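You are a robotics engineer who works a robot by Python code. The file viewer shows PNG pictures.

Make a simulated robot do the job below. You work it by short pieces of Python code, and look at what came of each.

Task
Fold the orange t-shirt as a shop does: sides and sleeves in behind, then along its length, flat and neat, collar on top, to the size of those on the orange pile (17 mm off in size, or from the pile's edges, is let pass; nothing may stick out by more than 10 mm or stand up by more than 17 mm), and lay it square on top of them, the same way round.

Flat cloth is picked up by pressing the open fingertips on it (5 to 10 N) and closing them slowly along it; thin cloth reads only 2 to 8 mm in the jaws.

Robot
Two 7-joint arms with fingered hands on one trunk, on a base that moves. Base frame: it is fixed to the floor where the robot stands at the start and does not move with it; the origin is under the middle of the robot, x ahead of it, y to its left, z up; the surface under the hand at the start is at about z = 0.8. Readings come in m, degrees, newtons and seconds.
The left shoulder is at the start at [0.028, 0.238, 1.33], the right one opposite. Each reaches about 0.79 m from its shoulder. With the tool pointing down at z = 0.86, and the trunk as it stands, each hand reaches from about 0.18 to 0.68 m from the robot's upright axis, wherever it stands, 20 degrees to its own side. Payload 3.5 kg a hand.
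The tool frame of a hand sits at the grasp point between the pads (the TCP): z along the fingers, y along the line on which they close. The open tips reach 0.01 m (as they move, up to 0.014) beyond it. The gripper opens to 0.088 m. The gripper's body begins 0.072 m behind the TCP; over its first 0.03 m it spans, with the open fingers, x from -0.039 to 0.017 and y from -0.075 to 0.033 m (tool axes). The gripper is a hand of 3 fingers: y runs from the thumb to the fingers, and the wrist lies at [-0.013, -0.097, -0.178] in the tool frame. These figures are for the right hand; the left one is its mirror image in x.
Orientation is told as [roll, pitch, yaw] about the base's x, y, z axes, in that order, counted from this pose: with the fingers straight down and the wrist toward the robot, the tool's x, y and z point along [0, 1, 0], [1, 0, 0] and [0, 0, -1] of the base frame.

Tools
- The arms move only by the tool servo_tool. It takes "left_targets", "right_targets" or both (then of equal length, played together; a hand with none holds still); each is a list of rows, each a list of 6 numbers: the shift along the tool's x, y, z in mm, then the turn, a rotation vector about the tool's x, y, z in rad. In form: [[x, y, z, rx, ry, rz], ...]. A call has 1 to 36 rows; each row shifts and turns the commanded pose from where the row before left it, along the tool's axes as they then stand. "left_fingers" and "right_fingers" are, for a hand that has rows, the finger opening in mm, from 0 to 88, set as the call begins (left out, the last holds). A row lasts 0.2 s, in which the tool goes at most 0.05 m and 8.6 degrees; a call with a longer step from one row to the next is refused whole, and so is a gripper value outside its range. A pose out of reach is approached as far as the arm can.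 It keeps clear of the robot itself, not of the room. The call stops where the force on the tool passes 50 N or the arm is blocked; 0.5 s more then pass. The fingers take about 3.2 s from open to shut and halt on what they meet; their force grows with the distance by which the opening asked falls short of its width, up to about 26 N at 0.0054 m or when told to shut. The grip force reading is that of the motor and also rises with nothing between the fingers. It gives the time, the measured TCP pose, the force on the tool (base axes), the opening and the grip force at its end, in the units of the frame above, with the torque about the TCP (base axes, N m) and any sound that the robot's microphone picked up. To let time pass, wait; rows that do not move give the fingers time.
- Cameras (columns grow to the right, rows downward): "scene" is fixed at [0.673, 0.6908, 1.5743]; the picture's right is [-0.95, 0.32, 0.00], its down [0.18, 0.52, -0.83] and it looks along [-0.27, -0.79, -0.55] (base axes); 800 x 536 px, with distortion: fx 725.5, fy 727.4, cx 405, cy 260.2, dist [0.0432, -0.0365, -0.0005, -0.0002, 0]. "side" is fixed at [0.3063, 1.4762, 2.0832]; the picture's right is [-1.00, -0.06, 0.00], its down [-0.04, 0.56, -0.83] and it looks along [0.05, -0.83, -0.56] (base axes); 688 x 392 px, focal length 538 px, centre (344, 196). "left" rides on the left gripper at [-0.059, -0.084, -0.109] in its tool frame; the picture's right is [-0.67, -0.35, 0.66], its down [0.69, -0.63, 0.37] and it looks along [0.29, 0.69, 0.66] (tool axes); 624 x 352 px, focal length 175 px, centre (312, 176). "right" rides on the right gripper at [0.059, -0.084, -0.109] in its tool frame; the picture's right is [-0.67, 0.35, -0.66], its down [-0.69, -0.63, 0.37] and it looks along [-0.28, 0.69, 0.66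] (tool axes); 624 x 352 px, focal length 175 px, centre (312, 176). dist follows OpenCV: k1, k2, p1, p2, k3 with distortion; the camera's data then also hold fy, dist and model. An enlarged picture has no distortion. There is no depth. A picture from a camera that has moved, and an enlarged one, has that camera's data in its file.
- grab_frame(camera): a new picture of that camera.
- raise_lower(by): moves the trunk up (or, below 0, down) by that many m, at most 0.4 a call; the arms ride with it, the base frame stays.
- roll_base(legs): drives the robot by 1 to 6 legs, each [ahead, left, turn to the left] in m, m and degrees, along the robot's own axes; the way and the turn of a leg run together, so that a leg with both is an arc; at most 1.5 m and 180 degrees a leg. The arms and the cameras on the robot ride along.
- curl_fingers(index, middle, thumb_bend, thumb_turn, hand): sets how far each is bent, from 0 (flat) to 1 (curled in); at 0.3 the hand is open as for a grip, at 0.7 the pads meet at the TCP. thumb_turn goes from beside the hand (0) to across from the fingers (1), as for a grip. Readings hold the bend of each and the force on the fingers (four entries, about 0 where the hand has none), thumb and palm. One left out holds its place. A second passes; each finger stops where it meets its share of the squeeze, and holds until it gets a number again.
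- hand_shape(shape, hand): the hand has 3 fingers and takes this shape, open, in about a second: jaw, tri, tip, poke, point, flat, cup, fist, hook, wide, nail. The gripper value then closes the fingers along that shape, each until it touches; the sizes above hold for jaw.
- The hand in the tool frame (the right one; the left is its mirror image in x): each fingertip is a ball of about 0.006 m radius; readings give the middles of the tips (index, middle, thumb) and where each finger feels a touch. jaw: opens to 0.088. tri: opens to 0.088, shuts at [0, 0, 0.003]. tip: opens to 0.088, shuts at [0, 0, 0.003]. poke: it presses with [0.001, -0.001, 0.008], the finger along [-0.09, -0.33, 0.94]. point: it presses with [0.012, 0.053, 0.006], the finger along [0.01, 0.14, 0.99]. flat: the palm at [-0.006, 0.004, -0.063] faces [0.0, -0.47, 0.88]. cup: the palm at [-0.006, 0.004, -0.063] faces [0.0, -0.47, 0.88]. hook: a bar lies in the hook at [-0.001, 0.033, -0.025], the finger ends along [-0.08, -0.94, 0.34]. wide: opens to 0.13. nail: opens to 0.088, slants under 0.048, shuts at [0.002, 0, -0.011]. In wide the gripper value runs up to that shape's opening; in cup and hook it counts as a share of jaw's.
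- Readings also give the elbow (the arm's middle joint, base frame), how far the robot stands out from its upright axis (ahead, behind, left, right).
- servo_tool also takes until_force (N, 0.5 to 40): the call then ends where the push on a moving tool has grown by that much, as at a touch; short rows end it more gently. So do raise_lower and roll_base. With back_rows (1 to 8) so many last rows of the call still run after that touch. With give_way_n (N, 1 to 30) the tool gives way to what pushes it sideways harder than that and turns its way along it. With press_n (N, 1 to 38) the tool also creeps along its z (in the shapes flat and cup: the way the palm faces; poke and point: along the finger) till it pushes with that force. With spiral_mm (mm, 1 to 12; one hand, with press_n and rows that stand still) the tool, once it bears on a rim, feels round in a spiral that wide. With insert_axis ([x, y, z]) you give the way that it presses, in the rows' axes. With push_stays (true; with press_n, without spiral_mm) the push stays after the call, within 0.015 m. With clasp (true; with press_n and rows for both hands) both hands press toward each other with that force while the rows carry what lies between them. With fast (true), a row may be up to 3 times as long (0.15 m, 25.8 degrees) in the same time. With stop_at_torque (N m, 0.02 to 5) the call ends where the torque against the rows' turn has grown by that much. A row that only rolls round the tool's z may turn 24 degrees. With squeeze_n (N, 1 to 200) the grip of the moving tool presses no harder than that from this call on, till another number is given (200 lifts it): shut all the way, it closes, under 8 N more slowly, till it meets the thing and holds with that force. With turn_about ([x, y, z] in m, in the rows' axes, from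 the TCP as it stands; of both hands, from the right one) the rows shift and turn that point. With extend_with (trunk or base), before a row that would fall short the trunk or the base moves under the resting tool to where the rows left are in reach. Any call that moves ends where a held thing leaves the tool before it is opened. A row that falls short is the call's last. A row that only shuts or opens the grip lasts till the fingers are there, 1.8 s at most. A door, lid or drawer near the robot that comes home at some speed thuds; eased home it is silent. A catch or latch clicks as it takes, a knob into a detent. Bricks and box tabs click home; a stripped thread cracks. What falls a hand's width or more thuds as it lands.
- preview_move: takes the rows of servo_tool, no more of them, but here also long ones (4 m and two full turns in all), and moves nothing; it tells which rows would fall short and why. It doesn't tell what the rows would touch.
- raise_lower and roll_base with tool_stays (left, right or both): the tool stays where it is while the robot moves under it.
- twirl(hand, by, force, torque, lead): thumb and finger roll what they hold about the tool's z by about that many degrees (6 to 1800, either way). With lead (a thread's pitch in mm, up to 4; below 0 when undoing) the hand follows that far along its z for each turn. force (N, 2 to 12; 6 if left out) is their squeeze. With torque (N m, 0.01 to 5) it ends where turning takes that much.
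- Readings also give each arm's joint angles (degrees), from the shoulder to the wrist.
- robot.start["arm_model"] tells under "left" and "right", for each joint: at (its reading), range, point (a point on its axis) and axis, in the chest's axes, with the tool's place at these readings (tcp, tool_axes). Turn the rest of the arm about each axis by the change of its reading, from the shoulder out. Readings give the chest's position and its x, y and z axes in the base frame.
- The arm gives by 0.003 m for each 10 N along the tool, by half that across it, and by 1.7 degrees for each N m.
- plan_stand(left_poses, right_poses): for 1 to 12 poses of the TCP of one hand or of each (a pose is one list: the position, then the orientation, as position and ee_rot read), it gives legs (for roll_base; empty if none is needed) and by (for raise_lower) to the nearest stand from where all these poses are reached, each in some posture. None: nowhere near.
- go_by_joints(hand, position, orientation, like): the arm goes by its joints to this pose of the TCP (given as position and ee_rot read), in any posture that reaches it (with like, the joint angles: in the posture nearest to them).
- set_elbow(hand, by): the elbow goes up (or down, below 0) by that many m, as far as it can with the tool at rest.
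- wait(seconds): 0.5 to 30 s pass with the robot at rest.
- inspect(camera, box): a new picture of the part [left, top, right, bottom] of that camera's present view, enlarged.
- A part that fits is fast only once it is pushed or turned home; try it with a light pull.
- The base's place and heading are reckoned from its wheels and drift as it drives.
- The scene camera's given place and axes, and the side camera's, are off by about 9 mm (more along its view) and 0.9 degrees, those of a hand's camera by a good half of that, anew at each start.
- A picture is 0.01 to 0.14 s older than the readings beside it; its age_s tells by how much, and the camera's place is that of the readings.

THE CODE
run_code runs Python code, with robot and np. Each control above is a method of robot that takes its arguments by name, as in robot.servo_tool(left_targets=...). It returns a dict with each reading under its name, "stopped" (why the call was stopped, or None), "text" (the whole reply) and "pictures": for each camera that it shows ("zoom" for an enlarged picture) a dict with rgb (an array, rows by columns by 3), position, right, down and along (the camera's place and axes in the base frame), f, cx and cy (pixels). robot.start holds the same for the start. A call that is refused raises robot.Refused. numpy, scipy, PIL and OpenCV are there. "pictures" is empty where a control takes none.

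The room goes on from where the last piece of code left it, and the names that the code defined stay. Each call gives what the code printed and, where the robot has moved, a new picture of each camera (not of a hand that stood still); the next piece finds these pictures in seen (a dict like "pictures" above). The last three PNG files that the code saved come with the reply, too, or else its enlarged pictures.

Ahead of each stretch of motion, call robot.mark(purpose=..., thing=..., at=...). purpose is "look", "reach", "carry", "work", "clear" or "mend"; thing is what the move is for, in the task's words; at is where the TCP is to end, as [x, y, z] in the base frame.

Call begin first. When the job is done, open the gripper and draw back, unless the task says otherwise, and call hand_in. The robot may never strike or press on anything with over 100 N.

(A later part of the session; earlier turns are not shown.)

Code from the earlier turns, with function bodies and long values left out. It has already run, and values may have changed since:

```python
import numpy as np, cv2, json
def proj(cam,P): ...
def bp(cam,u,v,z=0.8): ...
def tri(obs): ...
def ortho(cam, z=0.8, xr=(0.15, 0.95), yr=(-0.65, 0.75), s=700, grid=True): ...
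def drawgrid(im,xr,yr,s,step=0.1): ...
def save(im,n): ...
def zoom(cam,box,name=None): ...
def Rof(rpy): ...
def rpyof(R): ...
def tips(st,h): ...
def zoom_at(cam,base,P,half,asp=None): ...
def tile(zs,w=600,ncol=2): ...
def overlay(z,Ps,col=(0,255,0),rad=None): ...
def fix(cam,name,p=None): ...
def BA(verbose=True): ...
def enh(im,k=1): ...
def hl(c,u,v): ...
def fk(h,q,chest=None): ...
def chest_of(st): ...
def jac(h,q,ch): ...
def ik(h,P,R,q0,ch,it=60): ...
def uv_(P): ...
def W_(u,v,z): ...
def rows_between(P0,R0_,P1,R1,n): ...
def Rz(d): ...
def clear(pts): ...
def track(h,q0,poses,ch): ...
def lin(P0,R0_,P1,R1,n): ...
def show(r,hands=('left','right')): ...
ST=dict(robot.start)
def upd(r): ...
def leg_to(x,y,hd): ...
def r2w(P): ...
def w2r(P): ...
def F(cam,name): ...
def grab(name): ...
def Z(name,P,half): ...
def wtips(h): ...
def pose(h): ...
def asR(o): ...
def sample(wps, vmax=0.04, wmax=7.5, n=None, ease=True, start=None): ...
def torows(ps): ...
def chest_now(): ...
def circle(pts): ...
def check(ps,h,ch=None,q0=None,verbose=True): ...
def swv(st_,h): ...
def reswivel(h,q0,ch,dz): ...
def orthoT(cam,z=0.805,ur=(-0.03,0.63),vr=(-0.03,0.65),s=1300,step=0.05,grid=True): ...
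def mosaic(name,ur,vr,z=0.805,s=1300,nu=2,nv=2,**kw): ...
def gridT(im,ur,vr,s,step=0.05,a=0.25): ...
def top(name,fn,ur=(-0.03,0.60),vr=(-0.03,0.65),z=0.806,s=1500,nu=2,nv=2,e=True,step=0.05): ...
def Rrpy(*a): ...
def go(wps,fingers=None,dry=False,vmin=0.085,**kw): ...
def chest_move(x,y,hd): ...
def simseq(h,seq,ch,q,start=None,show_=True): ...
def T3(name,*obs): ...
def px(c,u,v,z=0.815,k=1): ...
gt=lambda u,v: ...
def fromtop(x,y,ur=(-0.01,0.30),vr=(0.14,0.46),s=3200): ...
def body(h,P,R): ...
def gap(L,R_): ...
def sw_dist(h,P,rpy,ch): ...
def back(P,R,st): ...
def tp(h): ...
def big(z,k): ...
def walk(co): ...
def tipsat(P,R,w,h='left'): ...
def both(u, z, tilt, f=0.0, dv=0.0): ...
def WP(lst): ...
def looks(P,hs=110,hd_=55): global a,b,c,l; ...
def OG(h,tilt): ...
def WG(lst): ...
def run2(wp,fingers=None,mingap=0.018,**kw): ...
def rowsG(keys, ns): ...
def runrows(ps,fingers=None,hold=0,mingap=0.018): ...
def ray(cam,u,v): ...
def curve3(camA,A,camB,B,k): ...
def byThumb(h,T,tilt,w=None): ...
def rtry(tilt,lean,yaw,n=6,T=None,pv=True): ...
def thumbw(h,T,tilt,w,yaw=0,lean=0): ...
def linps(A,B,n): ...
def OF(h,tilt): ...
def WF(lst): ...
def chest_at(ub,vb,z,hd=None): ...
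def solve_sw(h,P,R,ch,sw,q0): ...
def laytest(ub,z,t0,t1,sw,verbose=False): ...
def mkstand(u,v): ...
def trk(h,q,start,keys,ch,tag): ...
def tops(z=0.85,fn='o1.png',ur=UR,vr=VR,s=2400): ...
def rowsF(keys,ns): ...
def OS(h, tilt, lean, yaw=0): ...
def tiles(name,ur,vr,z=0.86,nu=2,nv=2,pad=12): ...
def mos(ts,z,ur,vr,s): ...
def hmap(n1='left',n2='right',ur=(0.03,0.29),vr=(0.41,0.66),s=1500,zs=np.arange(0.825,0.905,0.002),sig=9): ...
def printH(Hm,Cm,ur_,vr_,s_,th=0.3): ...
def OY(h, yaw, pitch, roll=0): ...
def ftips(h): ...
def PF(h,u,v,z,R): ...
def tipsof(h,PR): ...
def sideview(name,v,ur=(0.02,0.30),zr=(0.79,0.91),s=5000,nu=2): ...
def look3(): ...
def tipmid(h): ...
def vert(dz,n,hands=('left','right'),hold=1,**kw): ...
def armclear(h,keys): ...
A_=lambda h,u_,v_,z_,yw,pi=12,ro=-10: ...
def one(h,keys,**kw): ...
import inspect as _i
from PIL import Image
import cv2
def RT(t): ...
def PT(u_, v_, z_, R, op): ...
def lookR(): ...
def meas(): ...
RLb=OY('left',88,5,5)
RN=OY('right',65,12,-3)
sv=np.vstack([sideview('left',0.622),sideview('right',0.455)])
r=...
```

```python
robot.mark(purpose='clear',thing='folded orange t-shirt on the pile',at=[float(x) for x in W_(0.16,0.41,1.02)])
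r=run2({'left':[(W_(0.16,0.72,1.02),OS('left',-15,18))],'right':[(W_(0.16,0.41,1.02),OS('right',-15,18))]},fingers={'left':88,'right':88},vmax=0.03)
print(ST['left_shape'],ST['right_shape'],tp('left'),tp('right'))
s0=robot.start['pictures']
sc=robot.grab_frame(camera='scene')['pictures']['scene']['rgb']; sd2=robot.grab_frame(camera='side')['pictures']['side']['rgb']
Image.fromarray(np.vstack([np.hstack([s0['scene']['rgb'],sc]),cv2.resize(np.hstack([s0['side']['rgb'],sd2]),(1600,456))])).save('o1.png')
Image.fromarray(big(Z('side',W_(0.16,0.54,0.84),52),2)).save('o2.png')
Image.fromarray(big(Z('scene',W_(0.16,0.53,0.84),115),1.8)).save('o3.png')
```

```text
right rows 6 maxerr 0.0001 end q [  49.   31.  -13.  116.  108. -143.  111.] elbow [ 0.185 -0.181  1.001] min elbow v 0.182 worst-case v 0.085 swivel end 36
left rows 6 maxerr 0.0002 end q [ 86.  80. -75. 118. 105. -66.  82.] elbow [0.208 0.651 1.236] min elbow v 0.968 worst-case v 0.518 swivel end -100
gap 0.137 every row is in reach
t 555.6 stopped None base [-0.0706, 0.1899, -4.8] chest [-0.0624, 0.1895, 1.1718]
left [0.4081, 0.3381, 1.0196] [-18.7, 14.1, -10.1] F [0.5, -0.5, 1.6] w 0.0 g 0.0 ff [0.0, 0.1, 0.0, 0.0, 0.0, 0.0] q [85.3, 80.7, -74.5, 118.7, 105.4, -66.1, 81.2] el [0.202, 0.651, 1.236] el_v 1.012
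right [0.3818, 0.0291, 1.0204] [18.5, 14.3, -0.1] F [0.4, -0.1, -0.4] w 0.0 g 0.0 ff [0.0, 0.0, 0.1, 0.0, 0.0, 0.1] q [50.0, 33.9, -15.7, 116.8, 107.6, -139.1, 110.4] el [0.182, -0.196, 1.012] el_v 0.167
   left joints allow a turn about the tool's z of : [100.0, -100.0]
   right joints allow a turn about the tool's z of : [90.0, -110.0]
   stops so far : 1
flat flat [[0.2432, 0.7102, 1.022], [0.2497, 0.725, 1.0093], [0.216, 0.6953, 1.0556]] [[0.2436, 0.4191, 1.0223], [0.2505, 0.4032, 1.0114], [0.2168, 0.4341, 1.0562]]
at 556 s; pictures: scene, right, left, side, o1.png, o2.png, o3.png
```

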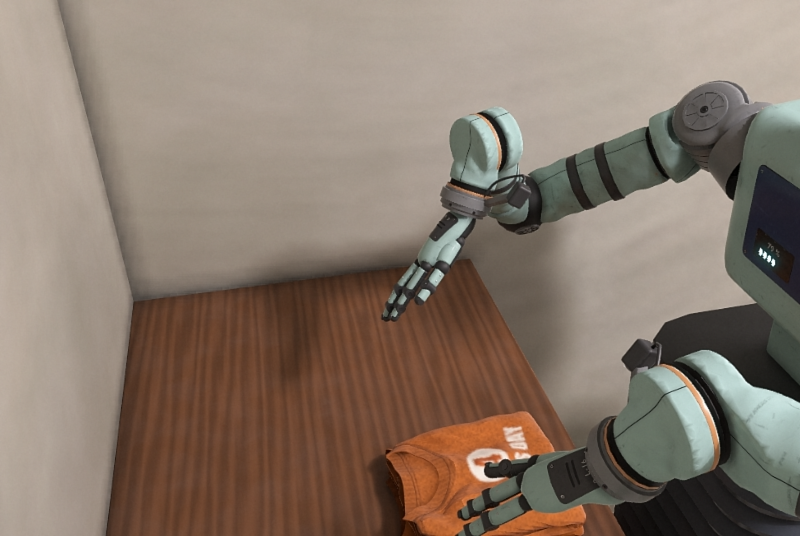

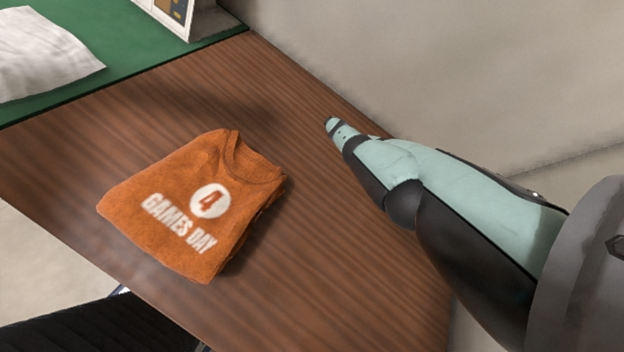

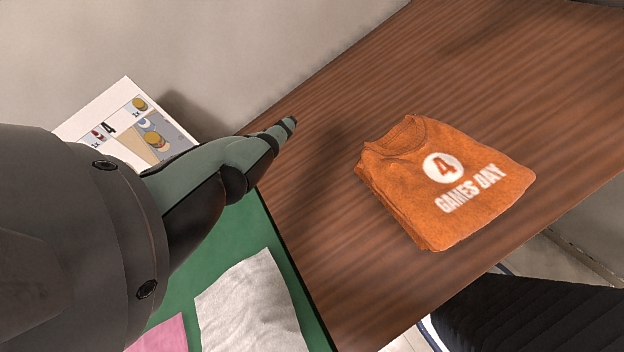

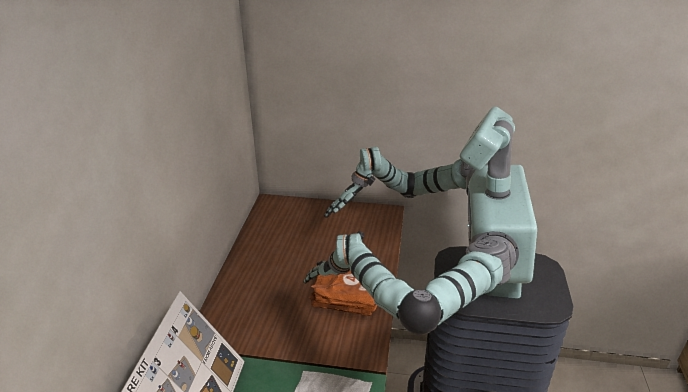

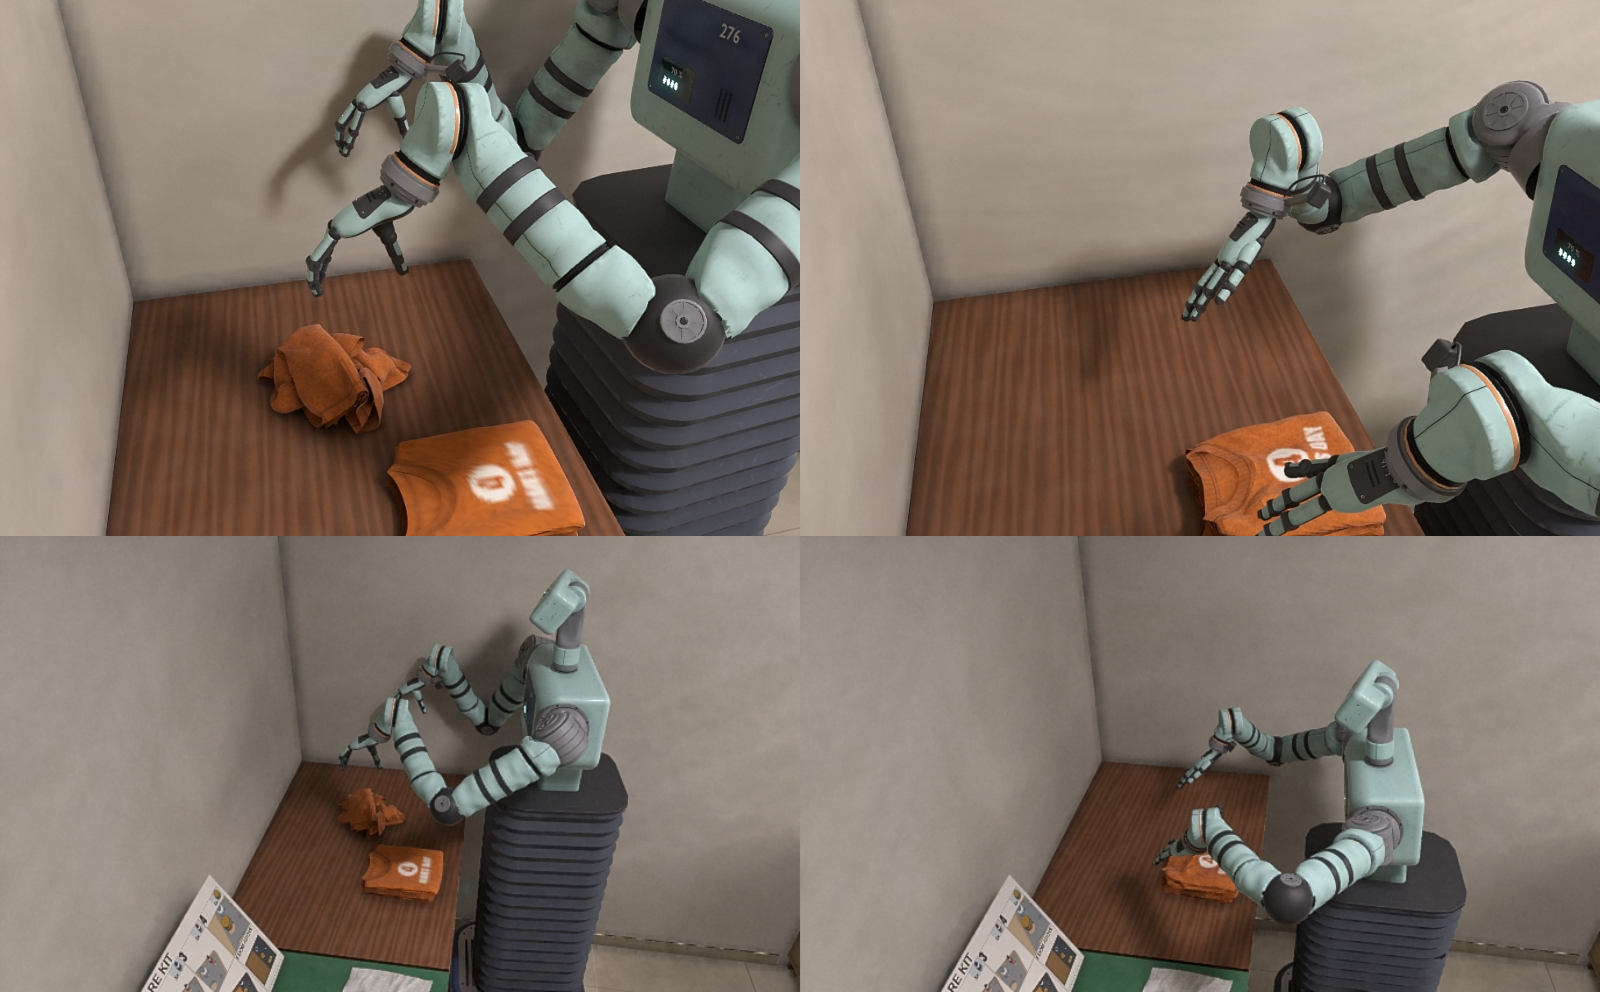

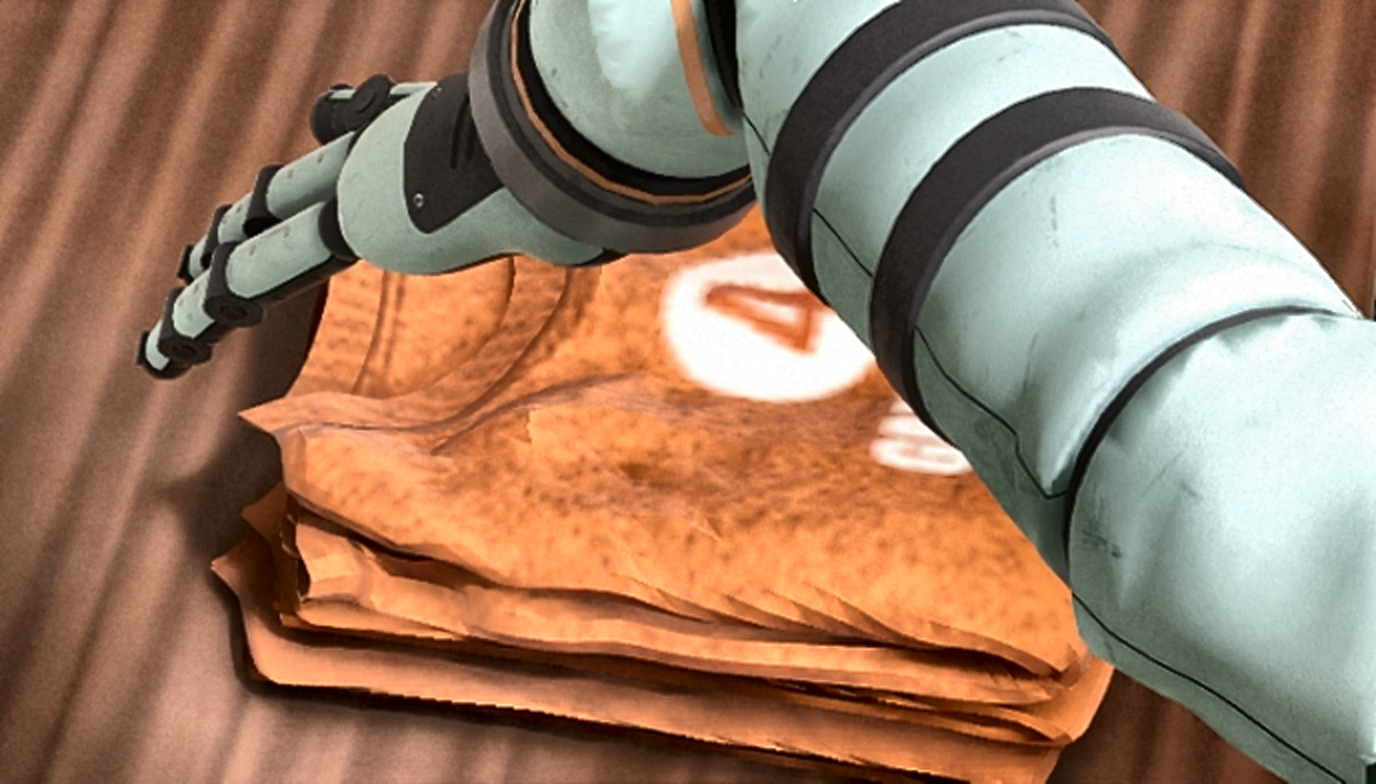

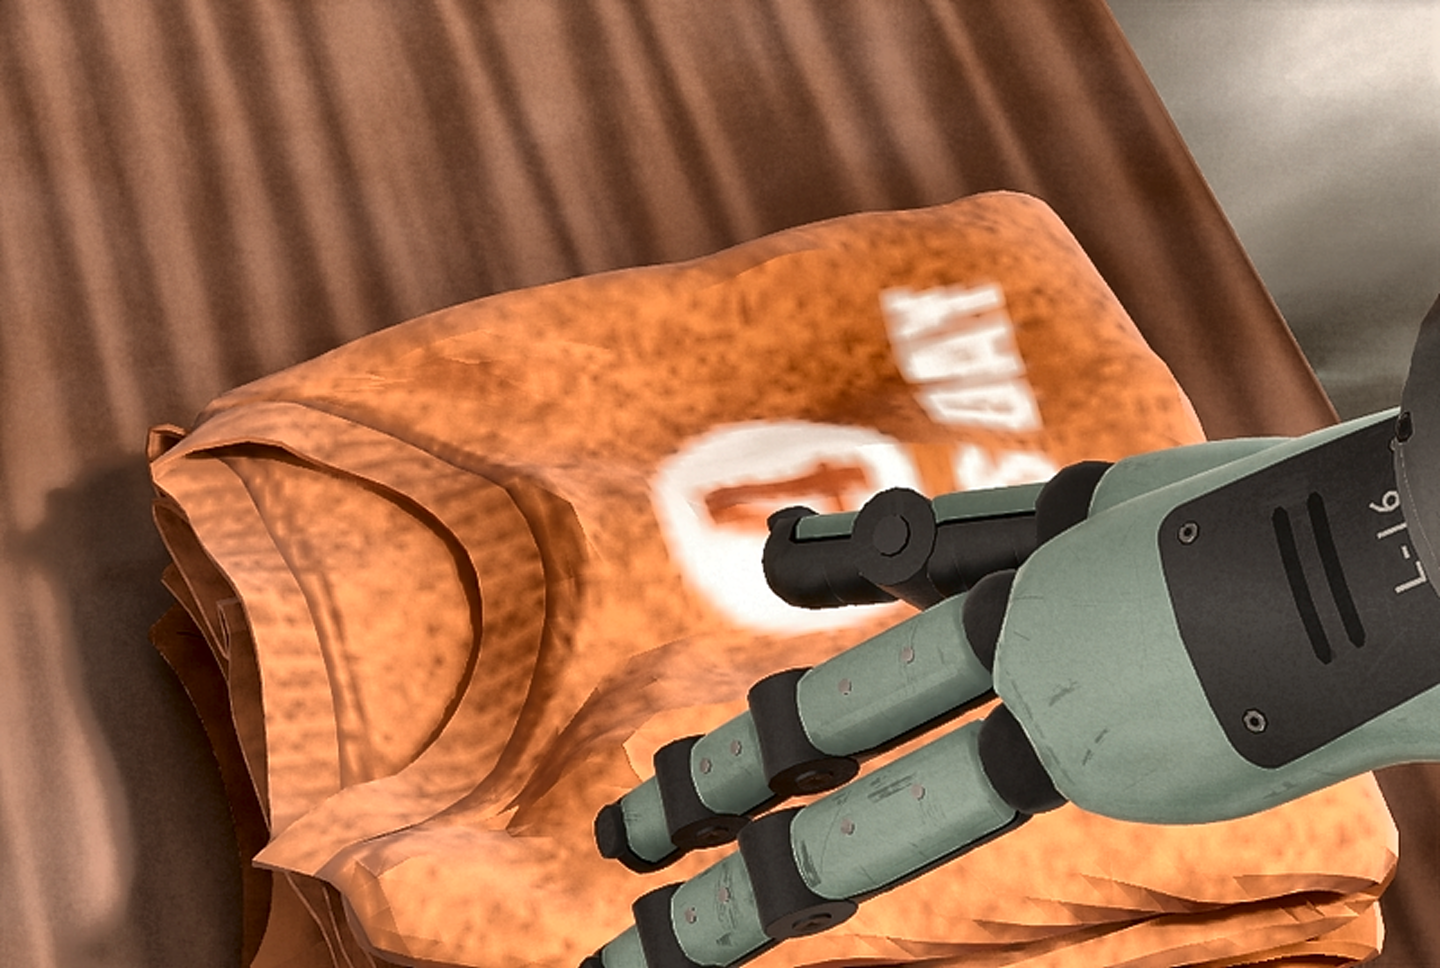

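Request:
hand_in()

```text
Handed in.
```

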